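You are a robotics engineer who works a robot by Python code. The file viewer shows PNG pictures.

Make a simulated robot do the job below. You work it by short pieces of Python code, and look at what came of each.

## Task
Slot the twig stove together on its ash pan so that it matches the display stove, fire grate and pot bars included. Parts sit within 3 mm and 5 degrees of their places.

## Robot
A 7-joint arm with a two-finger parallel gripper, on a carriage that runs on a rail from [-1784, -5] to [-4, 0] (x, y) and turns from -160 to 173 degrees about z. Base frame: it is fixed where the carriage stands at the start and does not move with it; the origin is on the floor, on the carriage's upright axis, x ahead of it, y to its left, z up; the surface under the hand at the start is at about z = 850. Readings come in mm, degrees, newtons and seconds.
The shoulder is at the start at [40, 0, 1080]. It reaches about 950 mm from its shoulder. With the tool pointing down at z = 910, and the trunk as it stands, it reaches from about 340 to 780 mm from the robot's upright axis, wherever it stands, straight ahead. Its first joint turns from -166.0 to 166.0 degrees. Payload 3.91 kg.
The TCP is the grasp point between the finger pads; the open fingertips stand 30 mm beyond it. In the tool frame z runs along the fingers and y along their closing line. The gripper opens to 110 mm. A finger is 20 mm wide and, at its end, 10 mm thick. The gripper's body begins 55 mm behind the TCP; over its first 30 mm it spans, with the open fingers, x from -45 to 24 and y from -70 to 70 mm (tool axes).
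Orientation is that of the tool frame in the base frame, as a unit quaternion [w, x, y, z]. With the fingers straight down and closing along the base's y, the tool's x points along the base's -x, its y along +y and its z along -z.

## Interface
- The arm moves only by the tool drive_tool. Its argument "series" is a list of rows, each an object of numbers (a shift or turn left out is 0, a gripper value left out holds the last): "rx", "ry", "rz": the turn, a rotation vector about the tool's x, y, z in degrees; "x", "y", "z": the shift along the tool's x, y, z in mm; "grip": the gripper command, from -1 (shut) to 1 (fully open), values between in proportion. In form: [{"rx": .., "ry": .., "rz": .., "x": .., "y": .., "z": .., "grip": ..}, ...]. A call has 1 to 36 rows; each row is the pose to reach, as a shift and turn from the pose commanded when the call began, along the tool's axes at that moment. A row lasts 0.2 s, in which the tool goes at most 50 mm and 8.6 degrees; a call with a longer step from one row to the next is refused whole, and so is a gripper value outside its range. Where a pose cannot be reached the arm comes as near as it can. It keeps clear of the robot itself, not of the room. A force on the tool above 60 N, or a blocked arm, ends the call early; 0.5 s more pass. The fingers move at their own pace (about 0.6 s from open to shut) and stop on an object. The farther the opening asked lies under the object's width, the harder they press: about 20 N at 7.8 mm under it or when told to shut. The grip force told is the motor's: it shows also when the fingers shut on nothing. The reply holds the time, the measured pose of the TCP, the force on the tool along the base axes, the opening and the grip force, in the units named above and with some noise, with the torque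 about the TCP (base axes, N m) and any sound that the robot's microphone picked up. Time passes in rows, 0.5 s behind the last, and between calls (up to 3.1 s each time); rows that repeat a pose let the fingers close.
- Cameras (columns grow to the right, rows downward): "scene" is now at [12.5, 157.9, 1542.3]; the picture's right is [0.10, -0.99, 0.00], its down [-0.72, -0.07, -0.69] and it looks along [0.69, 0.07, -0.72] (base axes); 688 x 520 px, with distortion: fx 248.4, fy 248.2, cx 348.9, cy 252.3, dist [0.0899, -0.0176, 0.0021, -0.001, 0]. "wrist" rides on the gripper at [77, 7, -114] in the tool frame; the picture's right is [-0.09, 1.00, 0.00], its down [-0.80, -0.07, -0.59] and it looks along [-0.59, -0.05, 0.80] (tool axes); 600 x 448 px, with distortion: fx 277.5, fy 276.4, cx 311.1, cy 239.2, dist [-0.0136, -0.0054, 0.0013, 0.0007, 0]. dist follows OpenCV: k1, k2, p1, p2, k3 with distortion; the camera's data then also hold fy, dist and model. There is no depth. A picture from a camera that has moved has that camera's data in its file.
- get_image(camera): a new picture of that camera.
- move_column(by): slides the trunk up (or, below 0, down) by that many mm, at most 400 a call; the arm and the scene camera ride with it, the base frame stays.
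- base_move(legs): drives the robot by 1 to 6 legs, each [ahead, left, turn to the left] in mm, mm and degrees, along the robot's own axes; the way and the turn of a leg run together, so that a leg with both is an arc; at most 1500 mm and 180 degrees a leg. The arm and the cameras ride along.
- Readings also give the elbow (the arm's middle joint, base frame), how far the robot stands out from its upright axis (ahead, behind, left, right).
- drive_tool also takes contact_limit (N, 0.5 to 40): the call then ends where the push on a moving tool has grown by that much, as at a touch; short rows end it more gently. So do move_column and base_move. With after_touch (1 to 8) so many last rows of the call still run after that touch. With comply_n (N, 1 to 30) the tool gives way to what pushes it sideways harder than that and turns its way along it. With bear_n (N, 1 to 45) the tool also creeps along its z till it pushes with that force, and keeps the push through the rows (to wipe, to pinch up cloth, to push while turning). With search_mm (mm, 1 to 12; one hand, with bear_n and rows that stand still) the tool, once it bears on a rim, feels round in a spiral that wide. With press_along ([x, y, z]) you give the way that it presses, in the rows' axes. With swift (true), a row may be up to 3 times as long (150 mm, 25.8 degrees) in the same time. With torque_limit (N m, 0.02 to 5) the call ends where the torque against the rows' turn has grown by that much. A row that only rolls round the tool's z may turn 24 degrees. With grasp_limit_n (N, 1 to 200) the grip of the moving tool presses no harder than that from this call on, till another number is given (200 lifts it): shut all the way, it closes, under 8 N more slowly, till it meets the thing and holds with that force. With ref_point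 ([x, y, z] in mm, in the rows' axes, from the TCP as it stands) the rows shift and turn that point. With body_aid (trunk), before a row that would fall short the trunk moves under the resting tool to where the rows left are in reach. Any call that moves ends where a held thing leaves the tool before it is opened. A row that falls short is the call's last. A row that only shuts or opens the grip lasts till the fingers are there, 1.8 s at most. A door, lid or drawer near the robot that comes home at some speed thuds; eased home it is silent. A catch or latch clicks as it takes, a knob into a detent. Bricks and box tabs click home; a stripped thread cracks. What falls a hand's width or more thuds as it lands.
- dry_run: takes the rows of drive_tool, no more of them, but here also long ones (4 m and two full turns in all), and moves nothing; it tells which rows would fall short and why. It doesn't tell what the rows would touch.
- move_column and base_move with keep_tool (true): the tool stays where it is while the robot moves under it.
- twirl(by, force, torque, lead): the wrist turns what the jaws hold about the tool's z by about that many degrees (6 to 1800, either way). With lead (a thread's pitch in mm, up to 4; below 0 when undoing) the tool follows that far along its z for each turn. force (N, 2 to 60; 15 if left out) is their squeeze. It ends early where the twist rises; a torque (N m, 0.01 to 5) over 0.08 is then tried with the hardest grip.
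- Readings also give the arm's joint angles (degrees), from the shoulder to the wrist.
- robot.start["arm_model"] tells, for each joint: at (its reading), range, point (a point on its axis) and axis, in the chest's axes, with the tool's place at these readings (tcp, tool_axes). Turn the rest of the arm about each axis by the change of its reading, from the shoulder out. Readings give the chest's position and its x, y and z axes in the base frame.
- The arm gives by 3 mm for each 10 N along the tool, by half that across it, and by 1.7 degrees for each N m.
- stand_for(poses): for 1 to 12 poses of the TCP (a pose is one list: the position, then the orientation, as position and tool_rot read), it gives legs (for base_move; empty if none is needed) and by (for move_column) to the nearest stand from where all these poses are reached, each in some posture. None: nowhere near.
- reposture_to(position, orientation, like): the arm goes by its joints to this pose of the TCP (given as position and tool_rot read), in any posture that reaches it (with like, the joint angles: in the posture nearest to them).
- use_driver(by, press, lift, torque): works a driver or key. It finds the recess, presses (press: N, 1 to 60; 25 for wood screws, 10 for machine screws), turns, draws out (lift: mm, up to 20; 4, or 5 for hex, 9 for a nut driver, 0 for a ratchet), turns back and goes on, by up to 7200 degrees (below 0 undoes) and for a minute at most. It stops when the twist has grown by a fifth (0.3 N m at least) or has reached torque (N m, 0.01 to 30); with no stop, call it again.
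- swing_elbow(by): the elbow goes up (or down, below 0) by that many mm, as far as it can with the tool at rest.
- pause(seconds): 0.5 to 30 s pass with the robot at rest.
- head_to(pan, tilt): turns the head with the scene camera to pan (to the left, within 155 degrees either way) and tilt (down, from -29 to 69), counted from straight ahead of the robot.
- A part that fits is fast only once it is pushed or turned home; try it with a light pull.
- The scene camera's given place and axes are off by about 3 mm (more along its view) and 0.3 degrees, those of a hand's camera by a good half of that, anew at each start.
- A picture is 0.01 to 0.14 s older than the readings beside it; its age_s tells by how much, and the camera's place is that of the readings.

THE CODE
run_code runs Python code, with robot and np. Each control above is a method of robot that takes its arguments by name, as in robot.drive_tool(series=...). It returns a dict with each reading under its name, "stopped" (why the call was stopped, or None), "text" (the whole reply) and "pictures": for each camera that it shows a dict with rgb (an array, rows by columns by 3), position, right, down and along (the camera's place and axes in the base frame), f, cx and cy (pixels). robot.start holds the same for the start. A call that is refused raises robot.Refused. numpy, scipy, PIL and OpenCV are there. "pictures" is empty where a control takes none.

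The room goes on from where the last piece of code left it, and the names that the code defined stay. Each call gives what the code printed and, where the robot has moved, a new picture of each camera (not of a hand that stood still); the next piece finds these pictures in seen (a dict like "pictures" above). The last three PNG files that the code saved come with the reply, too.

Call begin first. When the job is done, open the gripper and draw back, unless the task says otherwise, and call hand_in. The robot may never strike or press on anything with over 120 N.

Request:
begin()

```text
The code runs in /workdir/runs/start0.
time: 0.0
position: [500.3, -127.3, 1134.7]
tool_rot: [0.0, 0.0, 1.0, 0.0]
wrist_force: [0.0, 0.3, -0.1]
torque: [0.01, -0.02, -0.01]
gripper_width: 110.0
grip_force: 0.1
joint angles: [4.6, 14.6, -13.1, 97.8, 3.5, 68.0, -18.6]
elbow: [168.7, -22.3, 1440.4]
trunk travel left (down, up): [-525.0, 65.0]
robot x, y, heading: [2.5, -0.9, 0.0]
stands out: [551.0, 1994.0, 249.0, 209.0]
chest position: [-0.3, -0.5, 1079.2]
chest axes: [[1.0, 0.0, 0.0], [0.0, 1.0, 0.0], [0.0, 0.0, 1.0]]
head pan, tilt: [5.7, 46.2]
at 0 s; pictures: scene, wrist
```

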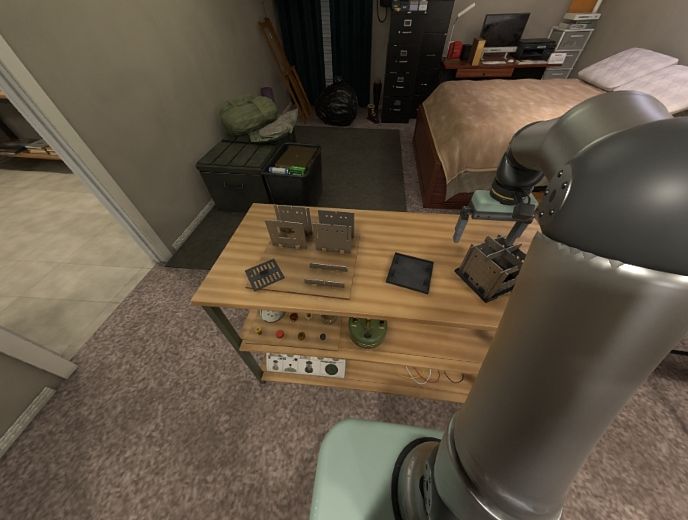

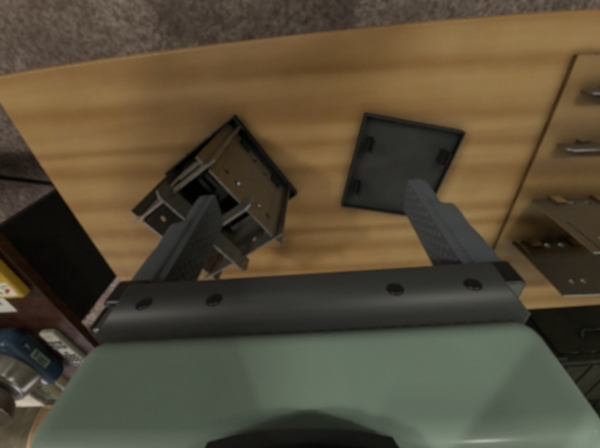

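```python
import cv2, json
from PIL import Image
s=robot.start
print(s.keys())
print(s['arm_model'])
for k,p in s['pictures'].items():
    print(k,{a:b for a,b in p.items() if a!='rgb'})
im=s['pictures']['scene']['rgb']
Image.fromarray(im[180:330,220:540]).resize((1280,600),Image.LANCZOS).save('a.png')
import os; print(os.listdir('.'))
```

```text
dict_keys(['stopped', 'text', 'time', 'position', 'tool_rot', 'wrist_force', 'torque', 'gripper_width', 'grip_force', 'joint angles', 'elbow', 'trunk travel left (down, up)', 'robot x, y, heading', 'stands out', 'chest position', 'chest axes', 'head pan, tilt', 'pictures', 'arm_model'])
{'at': [4.6, 14.56, -13.06, 97.78, 3.52, 68.04, -18.58], 'range': [[-164.0, 164.0], [-84.0, 118.0], [-147.0, 147.0], [2.0, 147.0], [-164.0, 164.0], [-115.0, 115.0], [-172.0, 172.0]], 'point': [[40.0, 0.0, -160.0], [40.0, 0.0, 0.0], [68.6, -2.3, 110.3], [170.1, -19.0, 358.5], [285.4, -55.4, 350.5], [500.7, -127.7, 259.0], [500.7, -127.7, 189.0]], 'axis': [[0.0, 0.0, -1.0], [0.0802, 0.9968, 0.0], [0.2506, -0.0202, 0.9679], [0.2962, 0.9534, -0.0568], [0.8793, -0.2954, -0.3737], [0.3185, 0.9479, 0.0001], [0.0002, 0.0, -1.0]], 'slides': [False, False, False, False, False, False, False], 'tcp': [500.7, -127.7, 54.0], 'tool_axes': [[-1.0, -0.0002, -0.0002], [-0.0002, 1.0, 0.0], [0.0002, 0.0, -1.0]]}
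scene {'position': array([  12.5,  157.9, 1542.3]), 'right': array([ 0.0994, -0.995 ,  0.    ]), 'down': array([-0.718 , -0.0718, -0.6923]), 'along': array([ 0.6889,  0.0688, -0.7216]), 'f': 248.4, 'cx': 348.9, 'cy': 252.3, 'fy': 248.2, 'dist': array([ 0.0899, -0.0176,  0.0021, -0.001 ,  0.    ]), 'model': 'radial', 'age_s': 0.028}
wrist {'position': array([ 424.8, -121.3, 1248.4]), 'right': array([0.0893, 0.996 , 0.001 ]), 'down': array([ 0.8009, -0.0724,  0.5944]), 'along': array([ 0.5921, -0.0522, -0.8042]), 'f': 277.5, 'cx': 311.1, 'cy': 239.2, 'fy': 276.4, 'dist': array([-0.0136, -0.0054,  0.0013,  0.0007,  0.    ]), 'model': 'radial', 'age_s': 0.013}
['now.json', '.link', '.new', 'a.png', '.mark', '.shown', 'printed.txt', 'pics']
at 0 s; pictures: a.png
```

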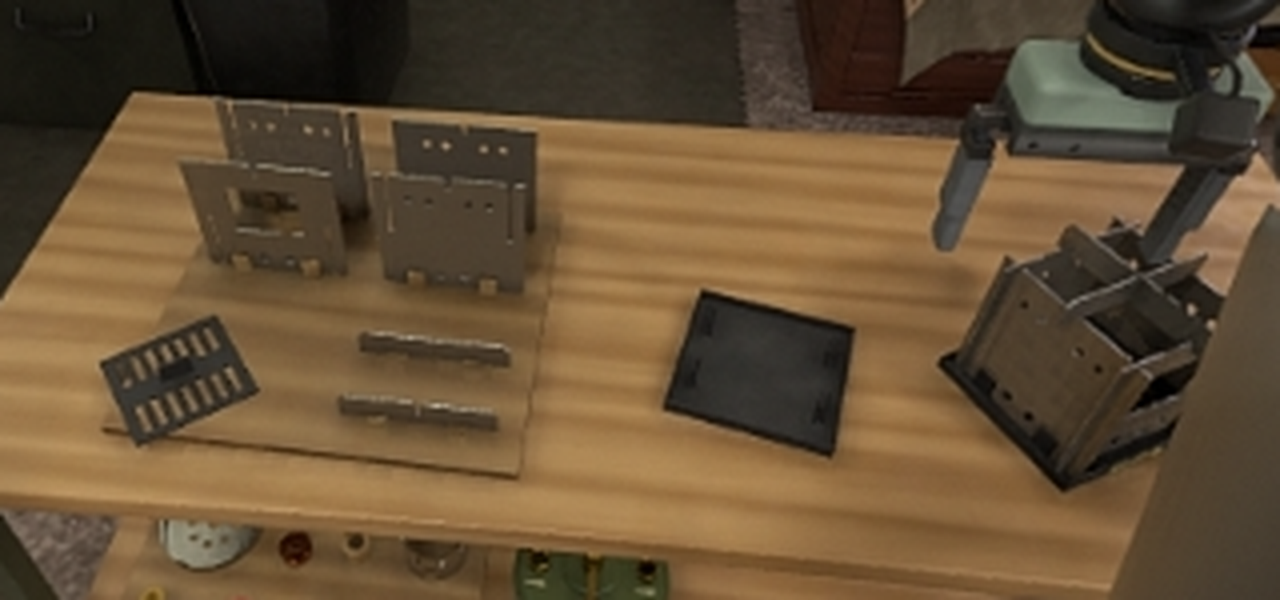

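```python
src = r'''
import numpy as np, cv2, pickle, os
from PIL import Image, ImageDraw
from scipy.spatial.transform import Rotation as Rot, Slerp
from scipy.optimize import least_squares
np.set_printoptions(precision=2, suppress=True, linewidth=150)
def q2R(q): return Rot.from_quat([q[1],q[2],q[3],q[0]]).as_matrix()
def R2q(R):
    q=Rot.from_matrix(R).as_quat(); return [float(q[3]),float(q[0]),float(q[1]),float(q[2])]
def Rz(d): return Rot.from_euler('z',d,degrees=True).as_matrix()
def Ry(d): return Rot.from_euler('y',d,degrees=True).as_matrix()
def Rx(d): return Rot.from_euler('x',d,degrees=True).as_matrix()
R0=np.array([[-1.,0,0],[0,1,0],[0,0,-1]])
def down(yaw=0,pitch=0):
    # yaw about base z; pitch about tool y
    return Rz(yaw)@R0@Ry(pitch)
def Kof(p): return np.array([[p['f'],0,p['cx']],[0,p['fy'],p['cy']],[0,0,1.]])
def camR(p):
    M=np.array([p['right'],p['down'],p['along']],float)
    u,_,vt=np.linalg.svd(M); return u@vt
def proj(p,X):
    X=np.atleast_2d(np.array(X,float)); Xc=(X-np.array(p['position']))@camR(p).T
    x=Xc[:,0]/Xc[:,2]; y=Xc[:,1]/Xc[:,2]; k1,k2,p1,p2,k3=p['dist']
    r2=x*x+y*y; f=1+k1*r2+k2*r2**2+k3*r2**3
    xd=x*f+2*p1*x*y+p2*(r2+2*x*x); yd=y*f+p1*(r2+2*y*y)+2*p2*x*y
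    return np.stack([xd*p['f']+p['cx'],yd*p['fy']+p['cy']],1)
def ray(p,uv):
    uv=np.array(uv,float).reshape(-1,1,2)
    n=cv2.undistortPointsIter(uv,Kof(p),np.array(p['dist'],float),None,None,(3,50,1e-9)).reshape(-1,2)
    d=np.c_[n,np.ones(len(n))]@camR(p)
    return d/np.linalg.norm(d,axis=1,keepdims=True)
def onz(p,uv,z):
    d=ray(p,uv); o=np.array(p['position'],float)
    return o+d*((z-o[2])/d[:,2])[:,None]
def onplane(p,uv,P,n):
    d=ray(p,uv); o=np.array(p['position'],float); n=np.array(n,float)
    return o+d*(((np.array(P)-o)@n)/(d@n))[:,None]
def tri(obs):
    A=np.zeros((3,3)); b=np.zeros(3)
    for p,uv in obs:
        d=ray(p,uv)[0]; M=np.eye(3)-np.outer(d,d); A+=M; b+=M@np.array(p['position'])
    X=np.linalg.solve(A,b)
    return X,[float(np.round(np.linalg.norm(proj(p,X)[0]-uv),2)) for p,uv in obs]
def crop(p,box,s=4,name='a.png',pts=None,lines=None,grid=True,gam=1.0):
    im=p['rgb'] if isinstance(p,dict) else p
    x0,y0,x1,y1=[int(v) for v in box]
    x0=max(x0,0);y0=max(y0,0);x1=min(x1,im.shape[1]);y1=min(y1,im.shape[0])
    a=im[y0:y1,x0:x1].astype(np.float32)/255
    a=(np.clip(a,0,1)**gam*255).astype(np.uint8)
    I=Image.fromarray(a).resize((int((x1-x0)*s),int((y1-y0)*s)),Image.BICUBIC)
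    D=ImageDraw.Draw(I)
    T=lambda u,v:((u-x0+.5)*s,(v-y0+.5)*s)
    if grid:
        st=20 if s<6 else 10
        for u in range((x0//st+1)*st,x1,st):
            D.line([(T(u,0)[0],0),(T(u,0)[0],8)],fill=(255,255,0)); D.text((T(u,0)[0]+2,8),str(u),fill=(255,255,0))
            for v in range((y0//st+1)*st,y1,st):
                a_,b_=T(u,v); D.point([(a_,b_),(a_+1,b_),(a_-1,b_),(a_,b_+1),(a_,b_-1)],fill=(0,255,255))
        for v in range((y0//st+1)*st,y1,st):
            D.line([(0,T(0,v)[1]),(8,T(0,v)[1])],fill=(255,255,0)); D.text((10,T(0,v)[1]-5),str(v),fill=(255,255,0))
    if pts is not None:
        for u,v in pts:
            a_,b_=T(u,v); D.ellipse([a_-3,b_-3,a_+3,b_+3],outline=(255,0,0))
    if lines is not None:
        for L in lines:
            D.line([T(*q) for q in L],fill=(0,255,0))
    if name: I.save(name)
    return I
'''
open('h.py','w').write(src); exec(src)
S0=robot.start['pictures']['scene']; W0=robot.start['pictures']['wrist']
def f(u,v): return (220+u/4-0.5,180+v/4-0.5)
for n,uv in dict(pan1=(702,290),pan2=(856,326),pan3=(833,456),pan4=(665,408),d1=(938,362),d2=(1065,490),board1=(105,430),board2=(518,474),board3=(560,215),tbl1=(133,93),bar1=(360,352),bar1b=(510,366),bar2=(340,415),bar2b=(497,430),w1=(210,264),w1b=(345,277),w2=(385,283),w2b=(523,295),w4=(535,232),w3=(368,222),gr=(178,385)).items():
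    print(n,onz(S0,f(*uv),855)[0])
print(onz(W0,[(365,113),(465,131),(342,205),(235,116),(297,192)],860))
```

```text
pan1 [687.89  47.94 855.  ]
pan2 [655.76 -90.53 855.  ]
pan3 [508.32 -52.37 855.  ]
pan4 [542.89  83.62 855.  ]
d1 [ 619.64 -155.58  855.  ]
d2 [ 496.41 -226.78  855.  ]
board1 [475.43 549.26 855.  ]
board2 [463.88 202.63 855.  ]
board3 [781.83 190.66 855.  ]
tbl1 [943.01 700.31 855.  ]
bar1 [578.83 357.42 855.  ]
bar1b [575.78 220.98 855.  ]
bar2 [508.08 359.49 855.  ]
bar2b [505.4  224.57 855.  ]
w1 [675.7 525.7 855. ]
w1b [671.09 391.75 855.  ]
w2 [666.9  351.78 855.  ]
w2b [664.15 217.81 855.  ]
w4 [753.49 214.13 855.  ]
w3 [751.34 385.73 855.  ]
gr [527.01 506.   855.  ]
[[ 512.03  -58.11  860.  ]
 [ 546.53   77.96  860.  ]
 [ 647.33  -91.35  860.  ]
 [ 500.26 -228.15  860.  ]
 [ 618.01 -160.12  860.  ]]
at 0 s; pictures: none, as the robot has not moved
```

```python
src2 = r'''
ST={'r':robot.start,'grip':1.0}
P={}
def upd(r):
    if 'position' in r: ST['r']=r
    return r
def pose():
    r=ST['r']; return np.array(r['position'],float), q2R(r['tool_rot'])
def cmd():
    return ST.get('cmd') or pose()
def brief(r=None):
    r=r or ST['r']; p,R=np.array(r['position']),q2R(r['tool_rot'])
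    e=Rot.from_matrix(R@R0.T).as_euler('xyz',degrees=True)
    print('t',r['time'],'pos',p,'rpy',e,'F',r['wrist_force'],'T',r['torque'],'w',r['gripper_width'],'gf',r['grip_force'],'stop',r['stopped'])
    t=r['text']
    for l in t.split('\n'):
        if any(k in l.lower() for k in ['sound','short','heard','mean','touch','slid','left the','thud','click']): print('   >',l)
def mkrows(way,p0,R0_,step=40,ang=7,grip=None):
    rows=[]; pp,RR=p0,R0_
    for p1,R1 in way:
        p1=np.array(p1,float)
        a=np.degrees(np.linalg.norm(Rot.from_matrix(RR.T@R1).as_rotvec()))
        n=max(1,int(np.ceil(max(np.linalg.norm(p1-pp)/step,a/ang))))
        rv=Rot.from_matrix(RR.T@R1).as_rotvec()
        for i in range(1,n+1):
            t=i/n; p=pp+(p1-pp)*t; R=RR@Rot.from_rotvec(rv*t).as_matrix()
            rows.append((p,R))
        pp,RR=p1,R1
    return rows
def torows(L,p0,R0_,grip=None):
    out=[]
    for p,R in L:
        d=R0_.T@(p-p0); v=np.degrees(Rot.from_matrix(R0_.T@R).as_rotvec())
        o=dict(x=float(d[0]),y=float(d[1]),z=float(d[2]),rx=float(v[0]),ry=float(v[1]),rz=float(v[2]))
        if grip is not None: o['grip']=float(grip)
        out.append(o)
    return out
def dry(p,R):
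    p0,R0_=cmd()
    r=robot.dry_run(series=torows([(np.array(p,float),R)],p0,R0_)); return r['text']
def move(p=None,R=None,step=40,ang=7,grip=None,hold=0,quiet=False,**kw):
    p0,R0_=cmd()
    if p is None: p=p0
    if R is None: R=R0_
    L=mkrows([(p,R)],p0,R0_,step,ang); L+= [L[-1]]*hold
    while L:
        p0,R0_=cmd(); C=L[:36]; L=L[36:]
        r=upd(robot.drive_tool(series=torows(C,p0,R0_,grip),**kw))
        pm,Rm=pose()
        if r['stopped'] or np.linalg.norm(pm-C[-1][0])>6:
            ST['cmd']=None; print('!! stopped/short:',r['stopped'],pm-C[-1][0]); break
        ST['cmd']=(C[-1][0].copy(),C[-1][1].copy())
    if not quiet: brief(r)
    return r
def snap(name,cam='wrist'):
    r=robot.get_image(camera=cam); p=r['pictures'][cam]; p=dict(p); p['tcp']=pose(); P[name]=p
    pickle.dump(p,open('P_%s.pkl'%name,'wb')); return p
CAMT=np.array([77,7,-114.])
def lookpose(T,dist,yaw=0,pitch=0,a=20):
    R=down(yaw,pitch); d=R@np.array([-np.sin(np.radians(a)),-0.03,np.cos(np.radians(a))]); d/=np.linalg.norm(d)
    c=np.array(T,float)-d*dist
    return c-R@CAMT,R
'''
open('h2.py','w').write(src2); exec(src2)
for pit in [-20,0,20]:
    p,R=lookpose([590,-245,920],300,0,pit); print(pit,p,R[:,2],dry(p,R))
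```

```text
-20 [ 508.6  -243.   1068.92] [ 0.34  0.   -0.94] every row is in reach
0 [ 564.44 -243.   1087.78] [ 0.  0. -1.] every row is in reach
20 [ 623.37 -243.   1086.4 ] [-0.34  0.   -0.94] every row is in reach
at 0 s; pictures: scene, wrist
```

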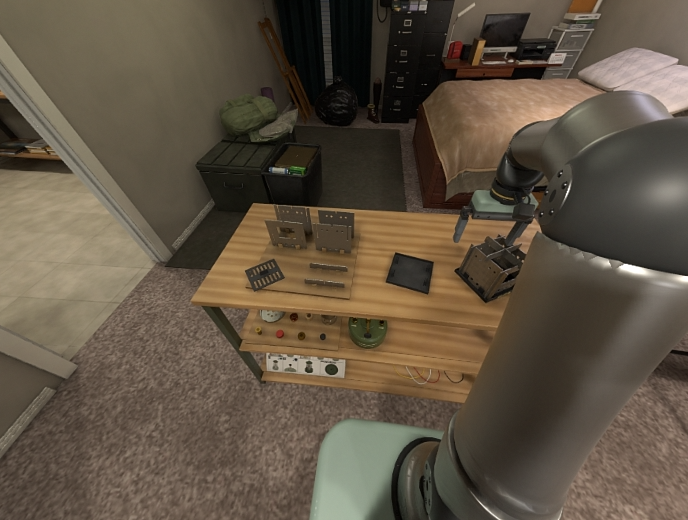

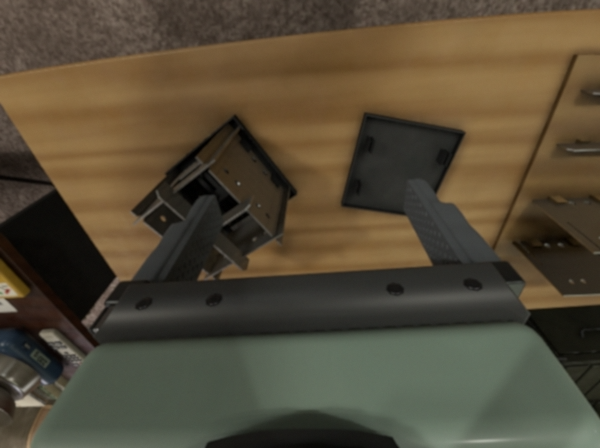

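```python
P['s0']=S0;P['w0']=W0
move([600,-245,1110],down(0,10))
p=snap('d1')
crop(p,(150,20,480,290),4,gam=0.75)
```

```text
t 1.3 pos [ 599.5 -245.6 1107.9] rpy [0.   9.98 0.  ] F [0.6, 0.6, 0.7] T [-0.03, -0.03, -0.02] w 110.0 gf 0.1 stop None
at 1 s; pictures: scene, wrist, a.png
```

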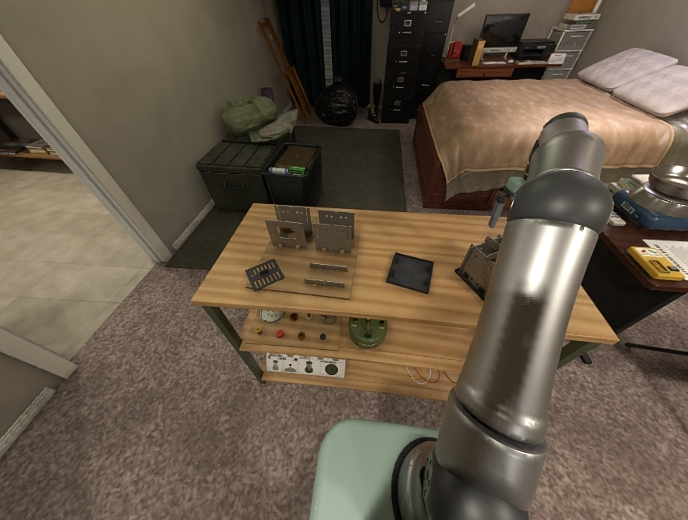

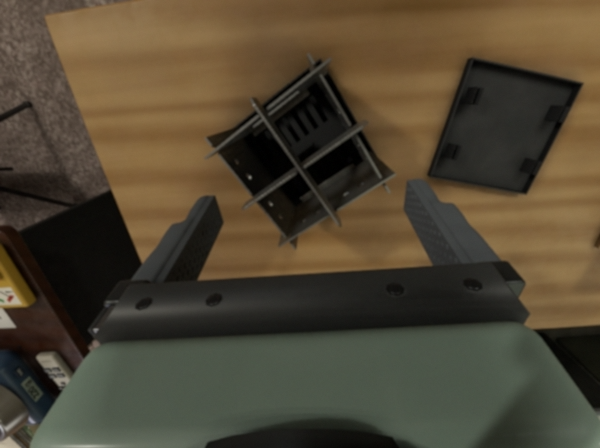

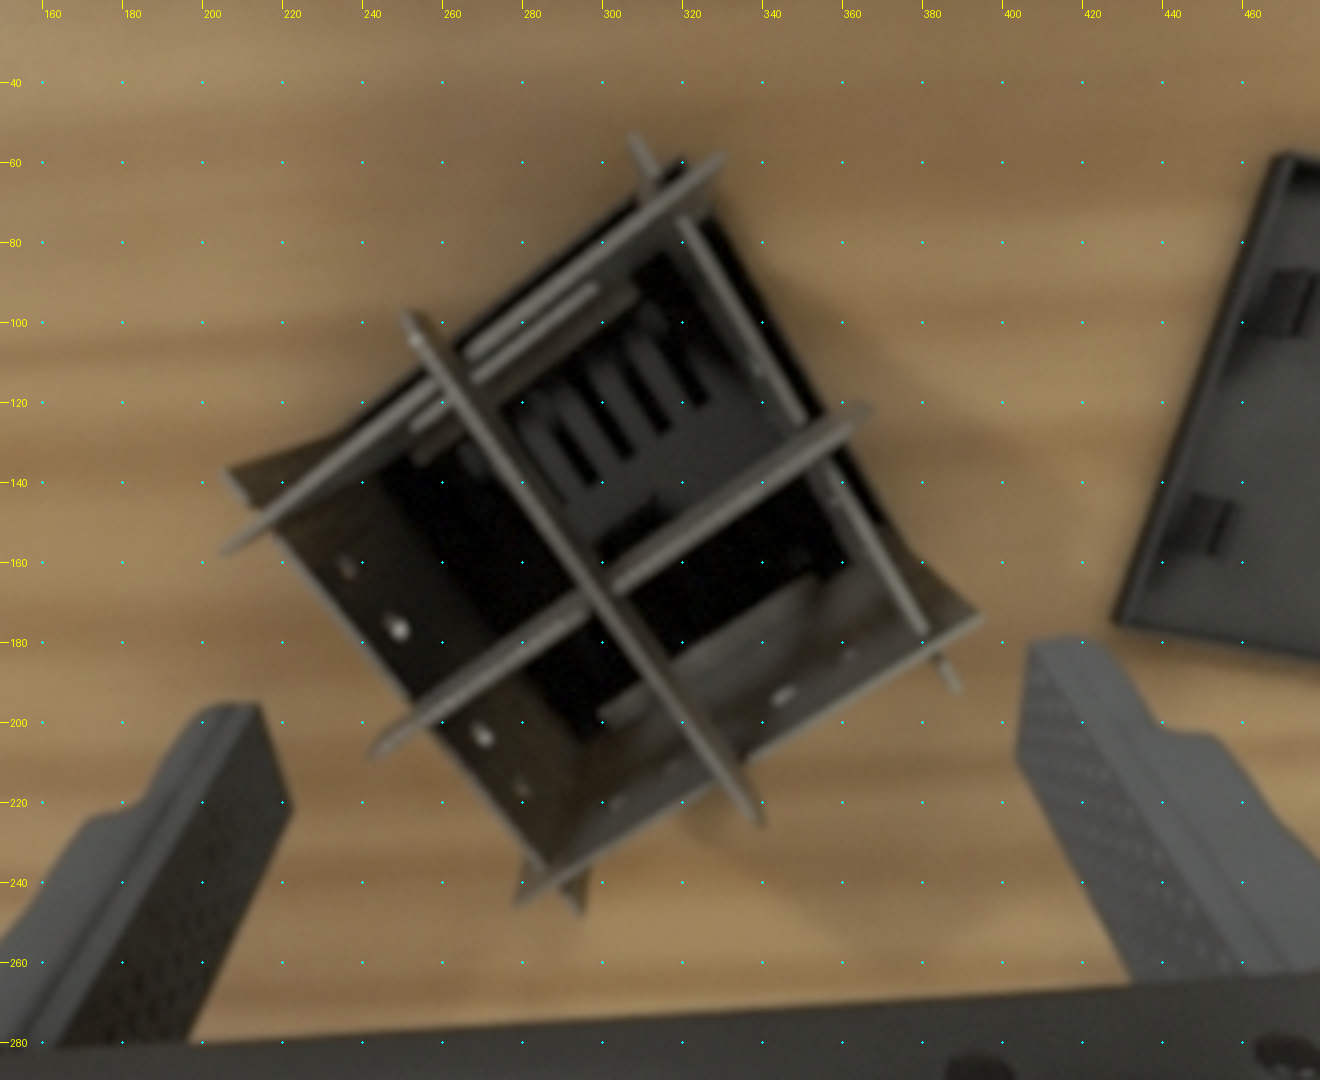

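```python
C=[590,-245,915]
for yaw,pit in [(-35,-30),(55,-30),(55,0),(-35,0),(145,-10),(-125,-10)]:
    p,R=lookpose(C,260,yaw,pit); print(yaw,pit,p,R[:,2],dry(p,R))
print(onz(P['d1'],[(308,54),(331,58),(205,157),(206,137),(395,174),(389,192),(279,246),(294,248)],975))
print(tri([(P['d1'],(395,174)),(W0,(283,236))]))
print(tri([(P['d1'],(206,157)),(W0,(132,211))]))
```

```text
-35 -30 [ 528.69 -201.1  1021.82] [ 0.41 -0.29 -0.87] every row is in reach
55 -30 [ 546.1  -306.31 1021.82] [ 0.29  0.41 -0.87] every row is in reach
55 0 [ 582.53 -254.28 1045.21] [ 0.  0. -1.] every row is in reach
-35 0 [ 580.72 -237.53 1045.21] [ 0.  0. -1.] every row is in reach
145 -10 [ 617.65 -265.33 1041.17] [-0.14  0.1  -0.98] every row is in reach
-125 -10 [ 610.33 -217.35 1041.17] [-0.1  -0.14 -0.98] every row is in reach
[[ 510.4  -241.94  975.  ]
 [ 514.73 -223.91  975.  ]
 [ 582.34 -344.26  975.  ]
 [ 565.11 -338.91  975.  ]
 [ 612.88 -169.1   975.  ]
 [ 630.07 -174.06  975.  ]
 [ 680.73 -288.54  975.  ]
 [ 684.41 -272.81  975.  ]]
(array([ 610.85, -171.19,  984.58]), [0.67, 0.52])
(array([ 583.02, -356.68,  949.8 ]), [4.71, 4.0])
at 1 s; pictures: scene, wrist
```

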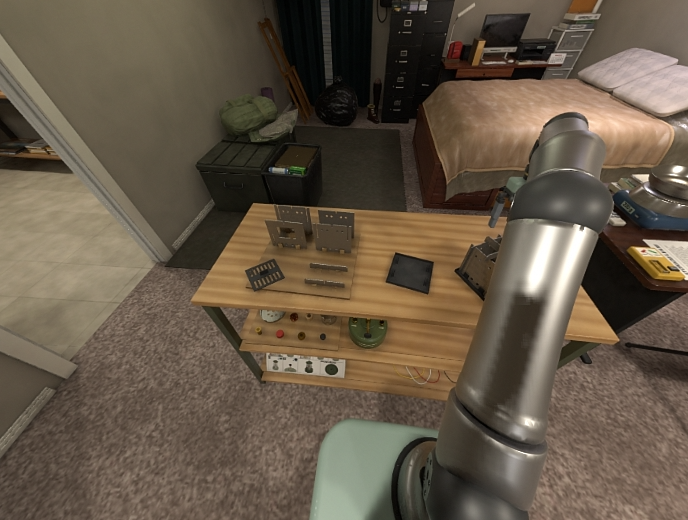

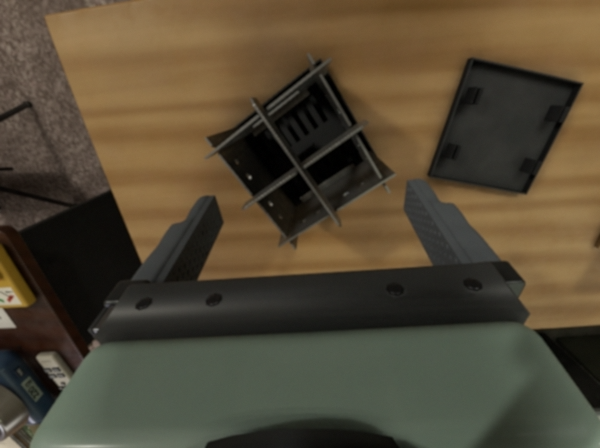

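```python
C=[597,-255,925]
p,R=lookpose(C,300,55,-30); print(p); move(p+[0,0,30],R); move(p,R)
crop(snap('d2'),(150,20,480,290),4,'a.png',gam=0.7)
move(p+[0,0,30],R)
p,R=lookpose(C,300,-35,-30); print(p); move(p+[0,0,30],R); move(p,R)
crop(snap('d3'),(150,20,480,290),4,'b.png',gam=0.7)
```

```text
[ 534.55 -340.71 1057.52]
t 3.8 pos [ 535.2 -341.3 1086.6] rpy [  0.19 -30.04  54.99] F [-0.2, -0.4, -0.4] T [-0.03, 0.0, -0.03] w 110.0 gf 0.0 stop None
t 4.5 pos [ 535.7 -339.9 1056.2] rpy [  0.21 -30.01  54.93] F [0.5, -0.1, -0.6] T [-0.03, 0.01, -0.01] w 110.0 gf 0.0 stop None
t 5.2 pos [ 534.5 -340.  1086.5] rpy [  0.3  -29.93  54.8 ] F [0.4, -0.2, -0.5] T [0.01, -0.02, 0.0] w 110.0 gf 0.1 stop None
[ 511.29 -192.55 1057.52]
t 8.2 pos [ 511.4 -194.  1087.1] rpy [  0.01 -30.02 -35.07] F [0.2, 0.0, -0.3] T [-0.02, 0.02, 0.0] w 110.0 gf 0.1 stop None
t 8.8 pos [ 513.  -192.7 1057.4] rpy [  0.04 -30.02 -35.19] F [0.1, 0.2, 0.5] T [0.01, 0.03, 0.02] w 110.0 gf 0.2 stop None
at 9 s; pictures: scene, wrist, a.png, b.png
```

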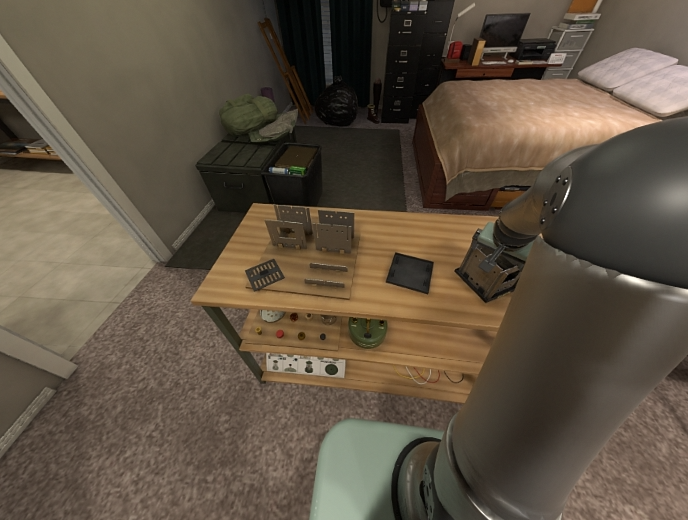

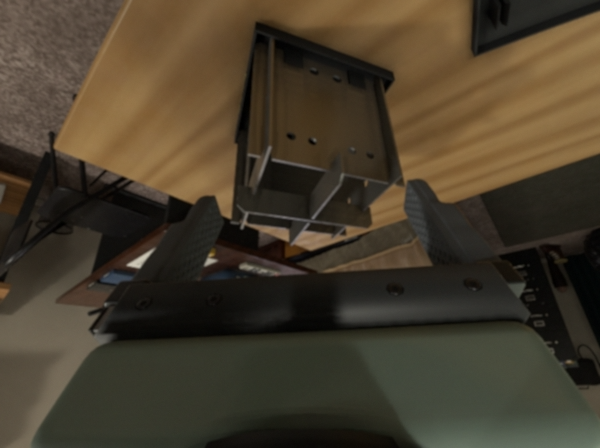

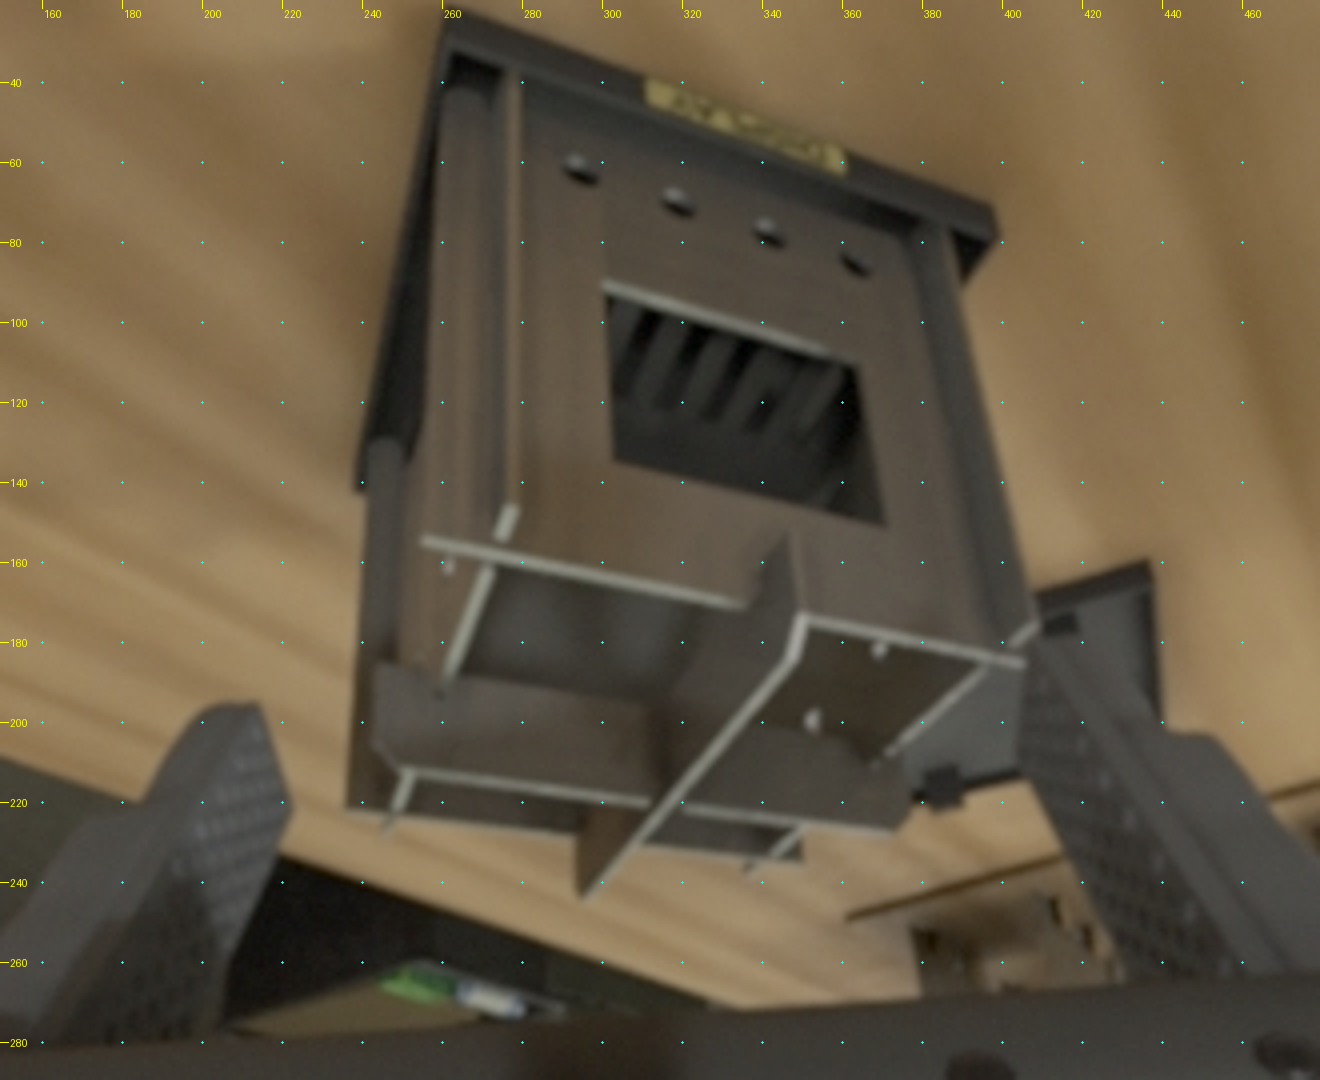

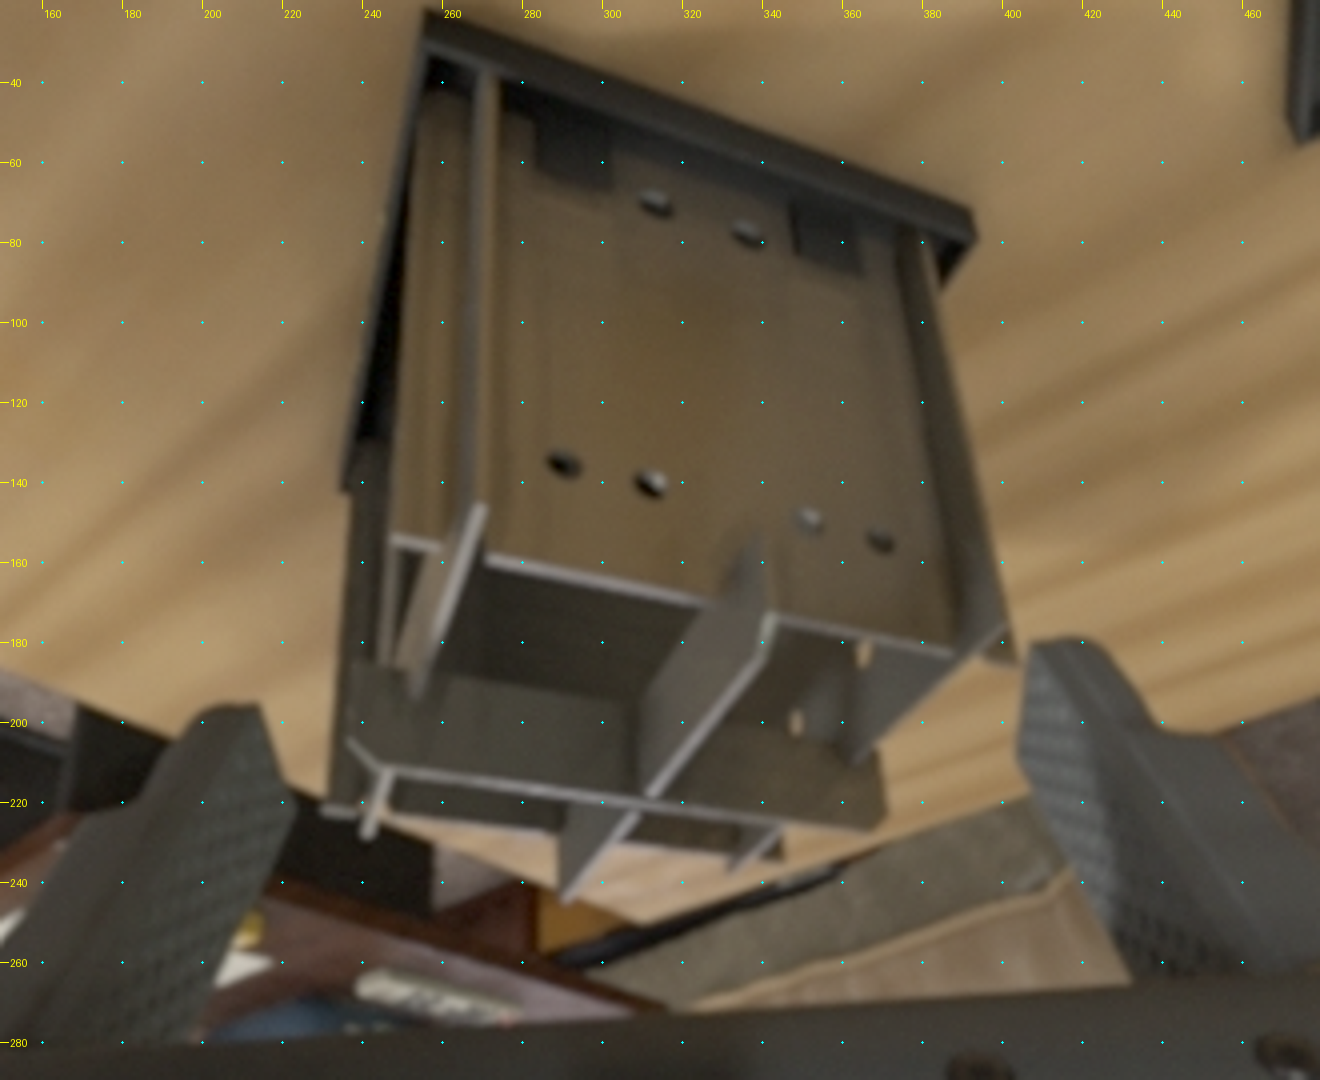

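```python
p0,R_=cmd(); move(p0+[0,0,40],R_)
p,R=lookpose(C,300,-115,-20); print(p,dry(p,R)); move(p+[0,0,30],R); move(p,R)
crop(snap('d4'),(150,20,480,290),4,'a.png',gam=0.6)
move(p+[0,0,30],R)
p,R=lookpose([597,-255,900],300,-35,15,a=15); print(p,dry(p,R)); move(p+[0,0,20],R); move(p,R)
crop(snap('d5'),(150,0,480,270),4,'b.png',gam=0.5)
```

```text
t 9.5 pos [ 511.  -193.6 1097.2] rpy [  0.05 -29.87 -34.93] F [0.1, -0.3, -0.2] T [0.02, 0.03, -0.01] w 110.0 gf 0.0 stop None
[ 633.21 -182.07 1073.92] every row is in reach
t 12.5 pos [ 632.9 -182.  1103.3] rpy [   0.13  -20.   -115.16] F [0.7, -0.2, -0.9] T [0.0, 0.02, 0.01] w 110.0 gf 0.0 stop None
t 13.2 pos [ 634.3 -183.6 1072.5] rpy [   0.02  -19.94 -115.14] F [0.0, 0.4, -0.2] T [-0.01, 0.01, -0.02] w 110.0 gf 0.0 stop None
t 13.7 pos [ 633.2 -182.3 1102.7] rpy [   0.27  -19.96 -115.09] F [0.8, -0.2, -0.5] T [-0.01, -0.02, -0.01] w 110.0 gf 0.1 stop None
[ 634.9  -279.1  1069.82] every row is in reach
t 16.8 pos [ 634.9 -279.6 1089.4] rpy [  0.17  15.   -35.31] F [0.3, -0.2, 0.3] T [-0.05, -0.02, 0.0] w 110.0 gf 0.1 stop None
t 17.4 pos [ 634.8 -280.1 1069.4] rpy [  0.17  15.   -35.31] F [0.2, 0.3, 1.1] T [0.0, 0.04, 0.05] w 110.0 gf 0.1 stop None
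at 17 s; pictures: scene, wrist, a.png, b.png
```

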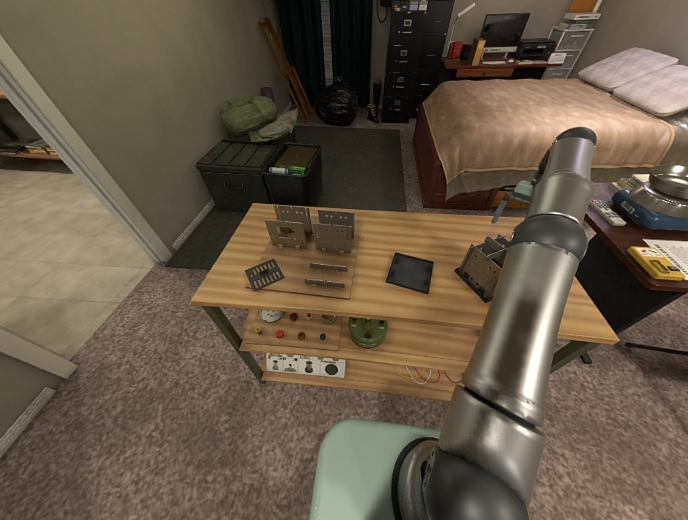

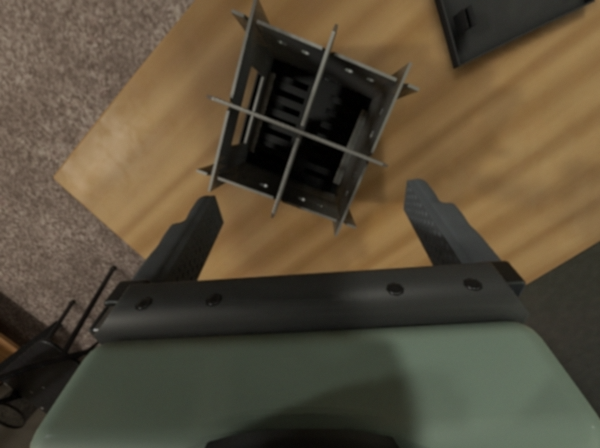

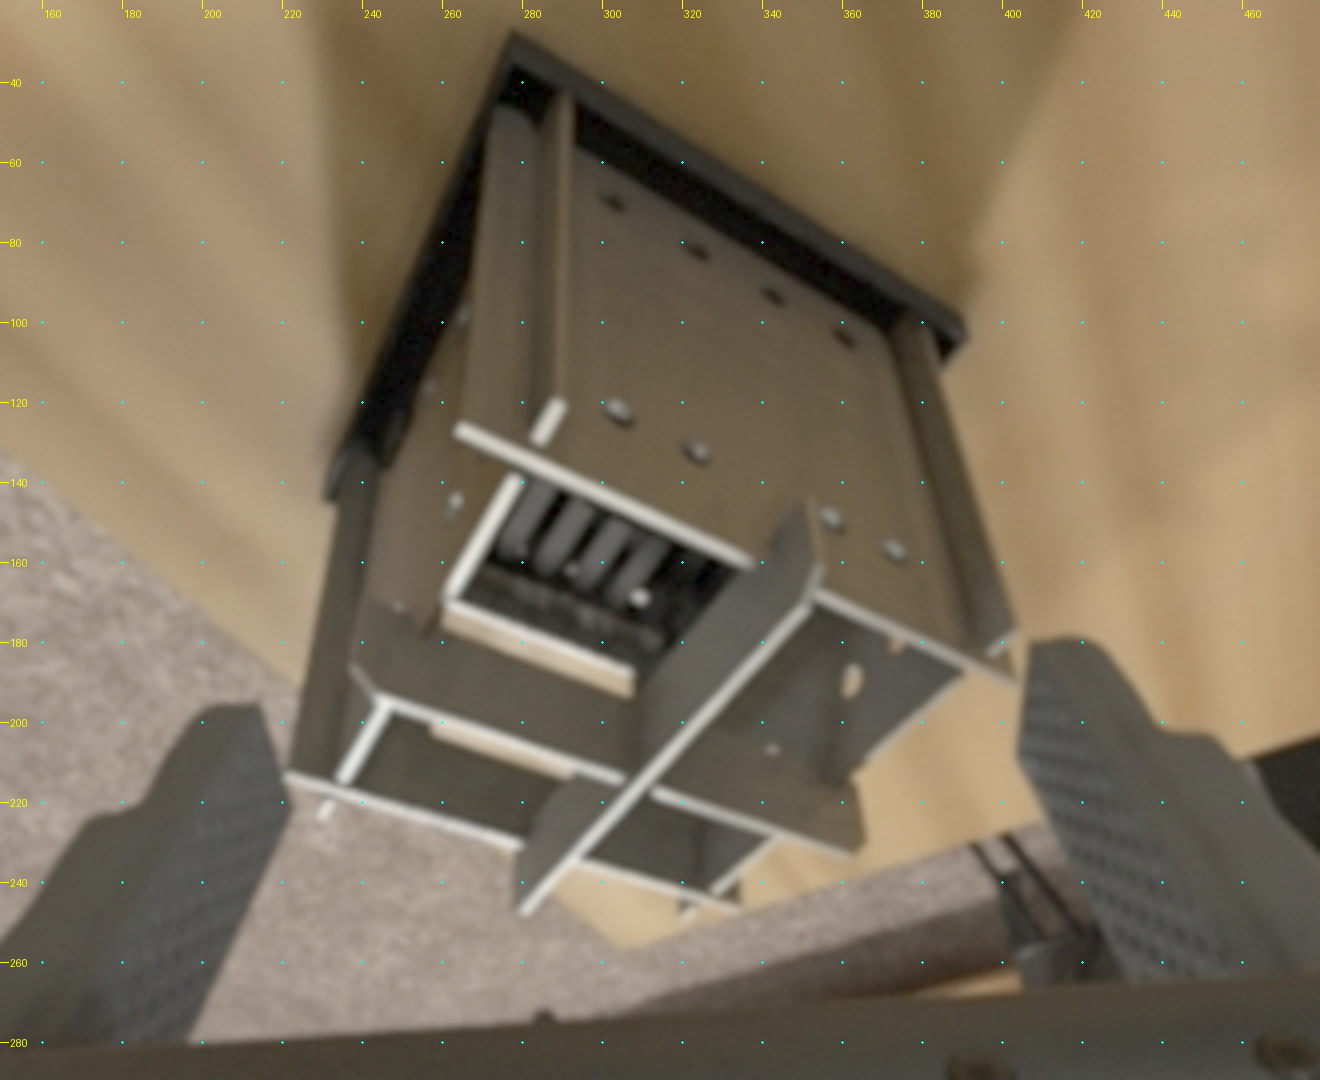

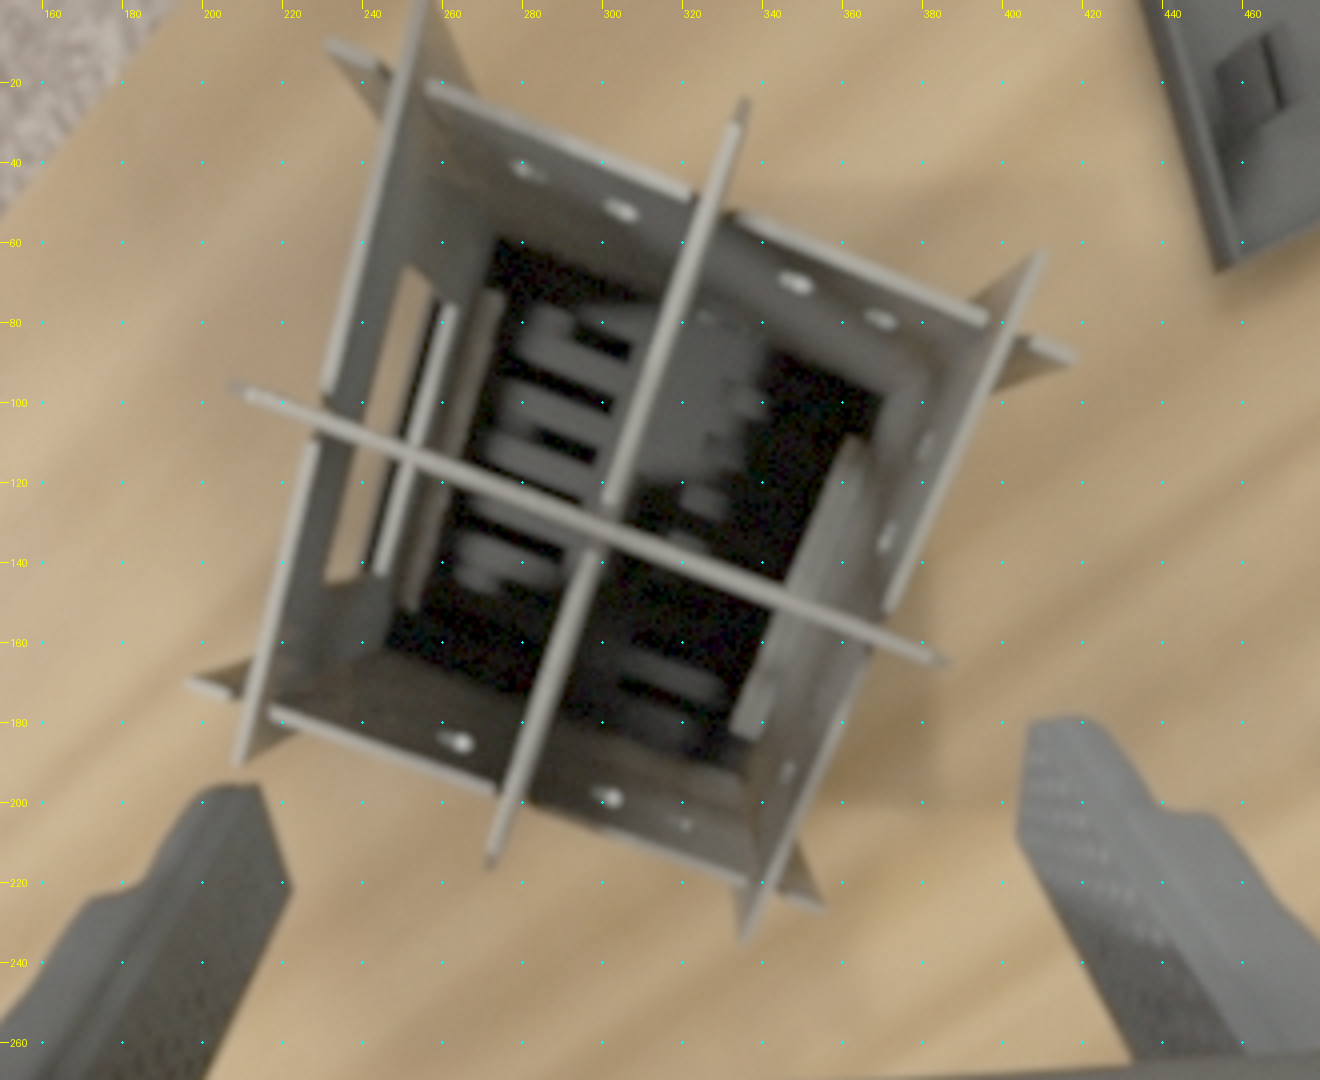

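```python
p0,R_=cmd(); move(p0+[0,0,30],R_)
CP=[596,-4,855]
p,R=lookpose(CP,250,-14,15,a=18); print(p); move([p[0],p[1],1100],R); move(p,R)
crop(snap('p1'),(150,0,480,270),4,'a.png',gam=0.5)
p,R=lookpose(CP,250,-14,-20,a=18); print(p); move(p,R)
crop(snap('p2'),(150,0,480,270),4,'b.png',gam=0.5)
```

```text
t 18.0 pos [ 635.8 -280.8 1099.2] rpy [  0.02  14.94 -34.75] F [-0.3, -0.6, 0.0] T [0.0, 0.0, -0.04] w 110.0 gf 0.0 stop None
[626.97 -11.21 974.5 ]
t 19.9 pos [ 627.1  -11.4 1100.9] rpy [ -0.22  14.91 -14.05] F [-0.1, -0.7, 0.4] T [0.05, 0.01, 0.01] w 110.0 gf 0.2 stop None
t 21.1 pos [626.5 -12.4 973.9] rpy [ -0.12  14.92 -14.15] F [-0.1, 0.1, 0.3] T [-0.02, 0.01, 0.01] w 110.0 gf 0.1 stop None
[554.88   6.76 971.12]
t 22.5 pos [554.5   5.5 970.4] rpy [  0.03 -20.08 -14.01] F [0.5, 0.1, 0.4] T [-0.01, 0.01, 0.01] w 110.0 gf 0.0 stop None
at 22 s; pictures: scene, wrist, a.png, b.png
```

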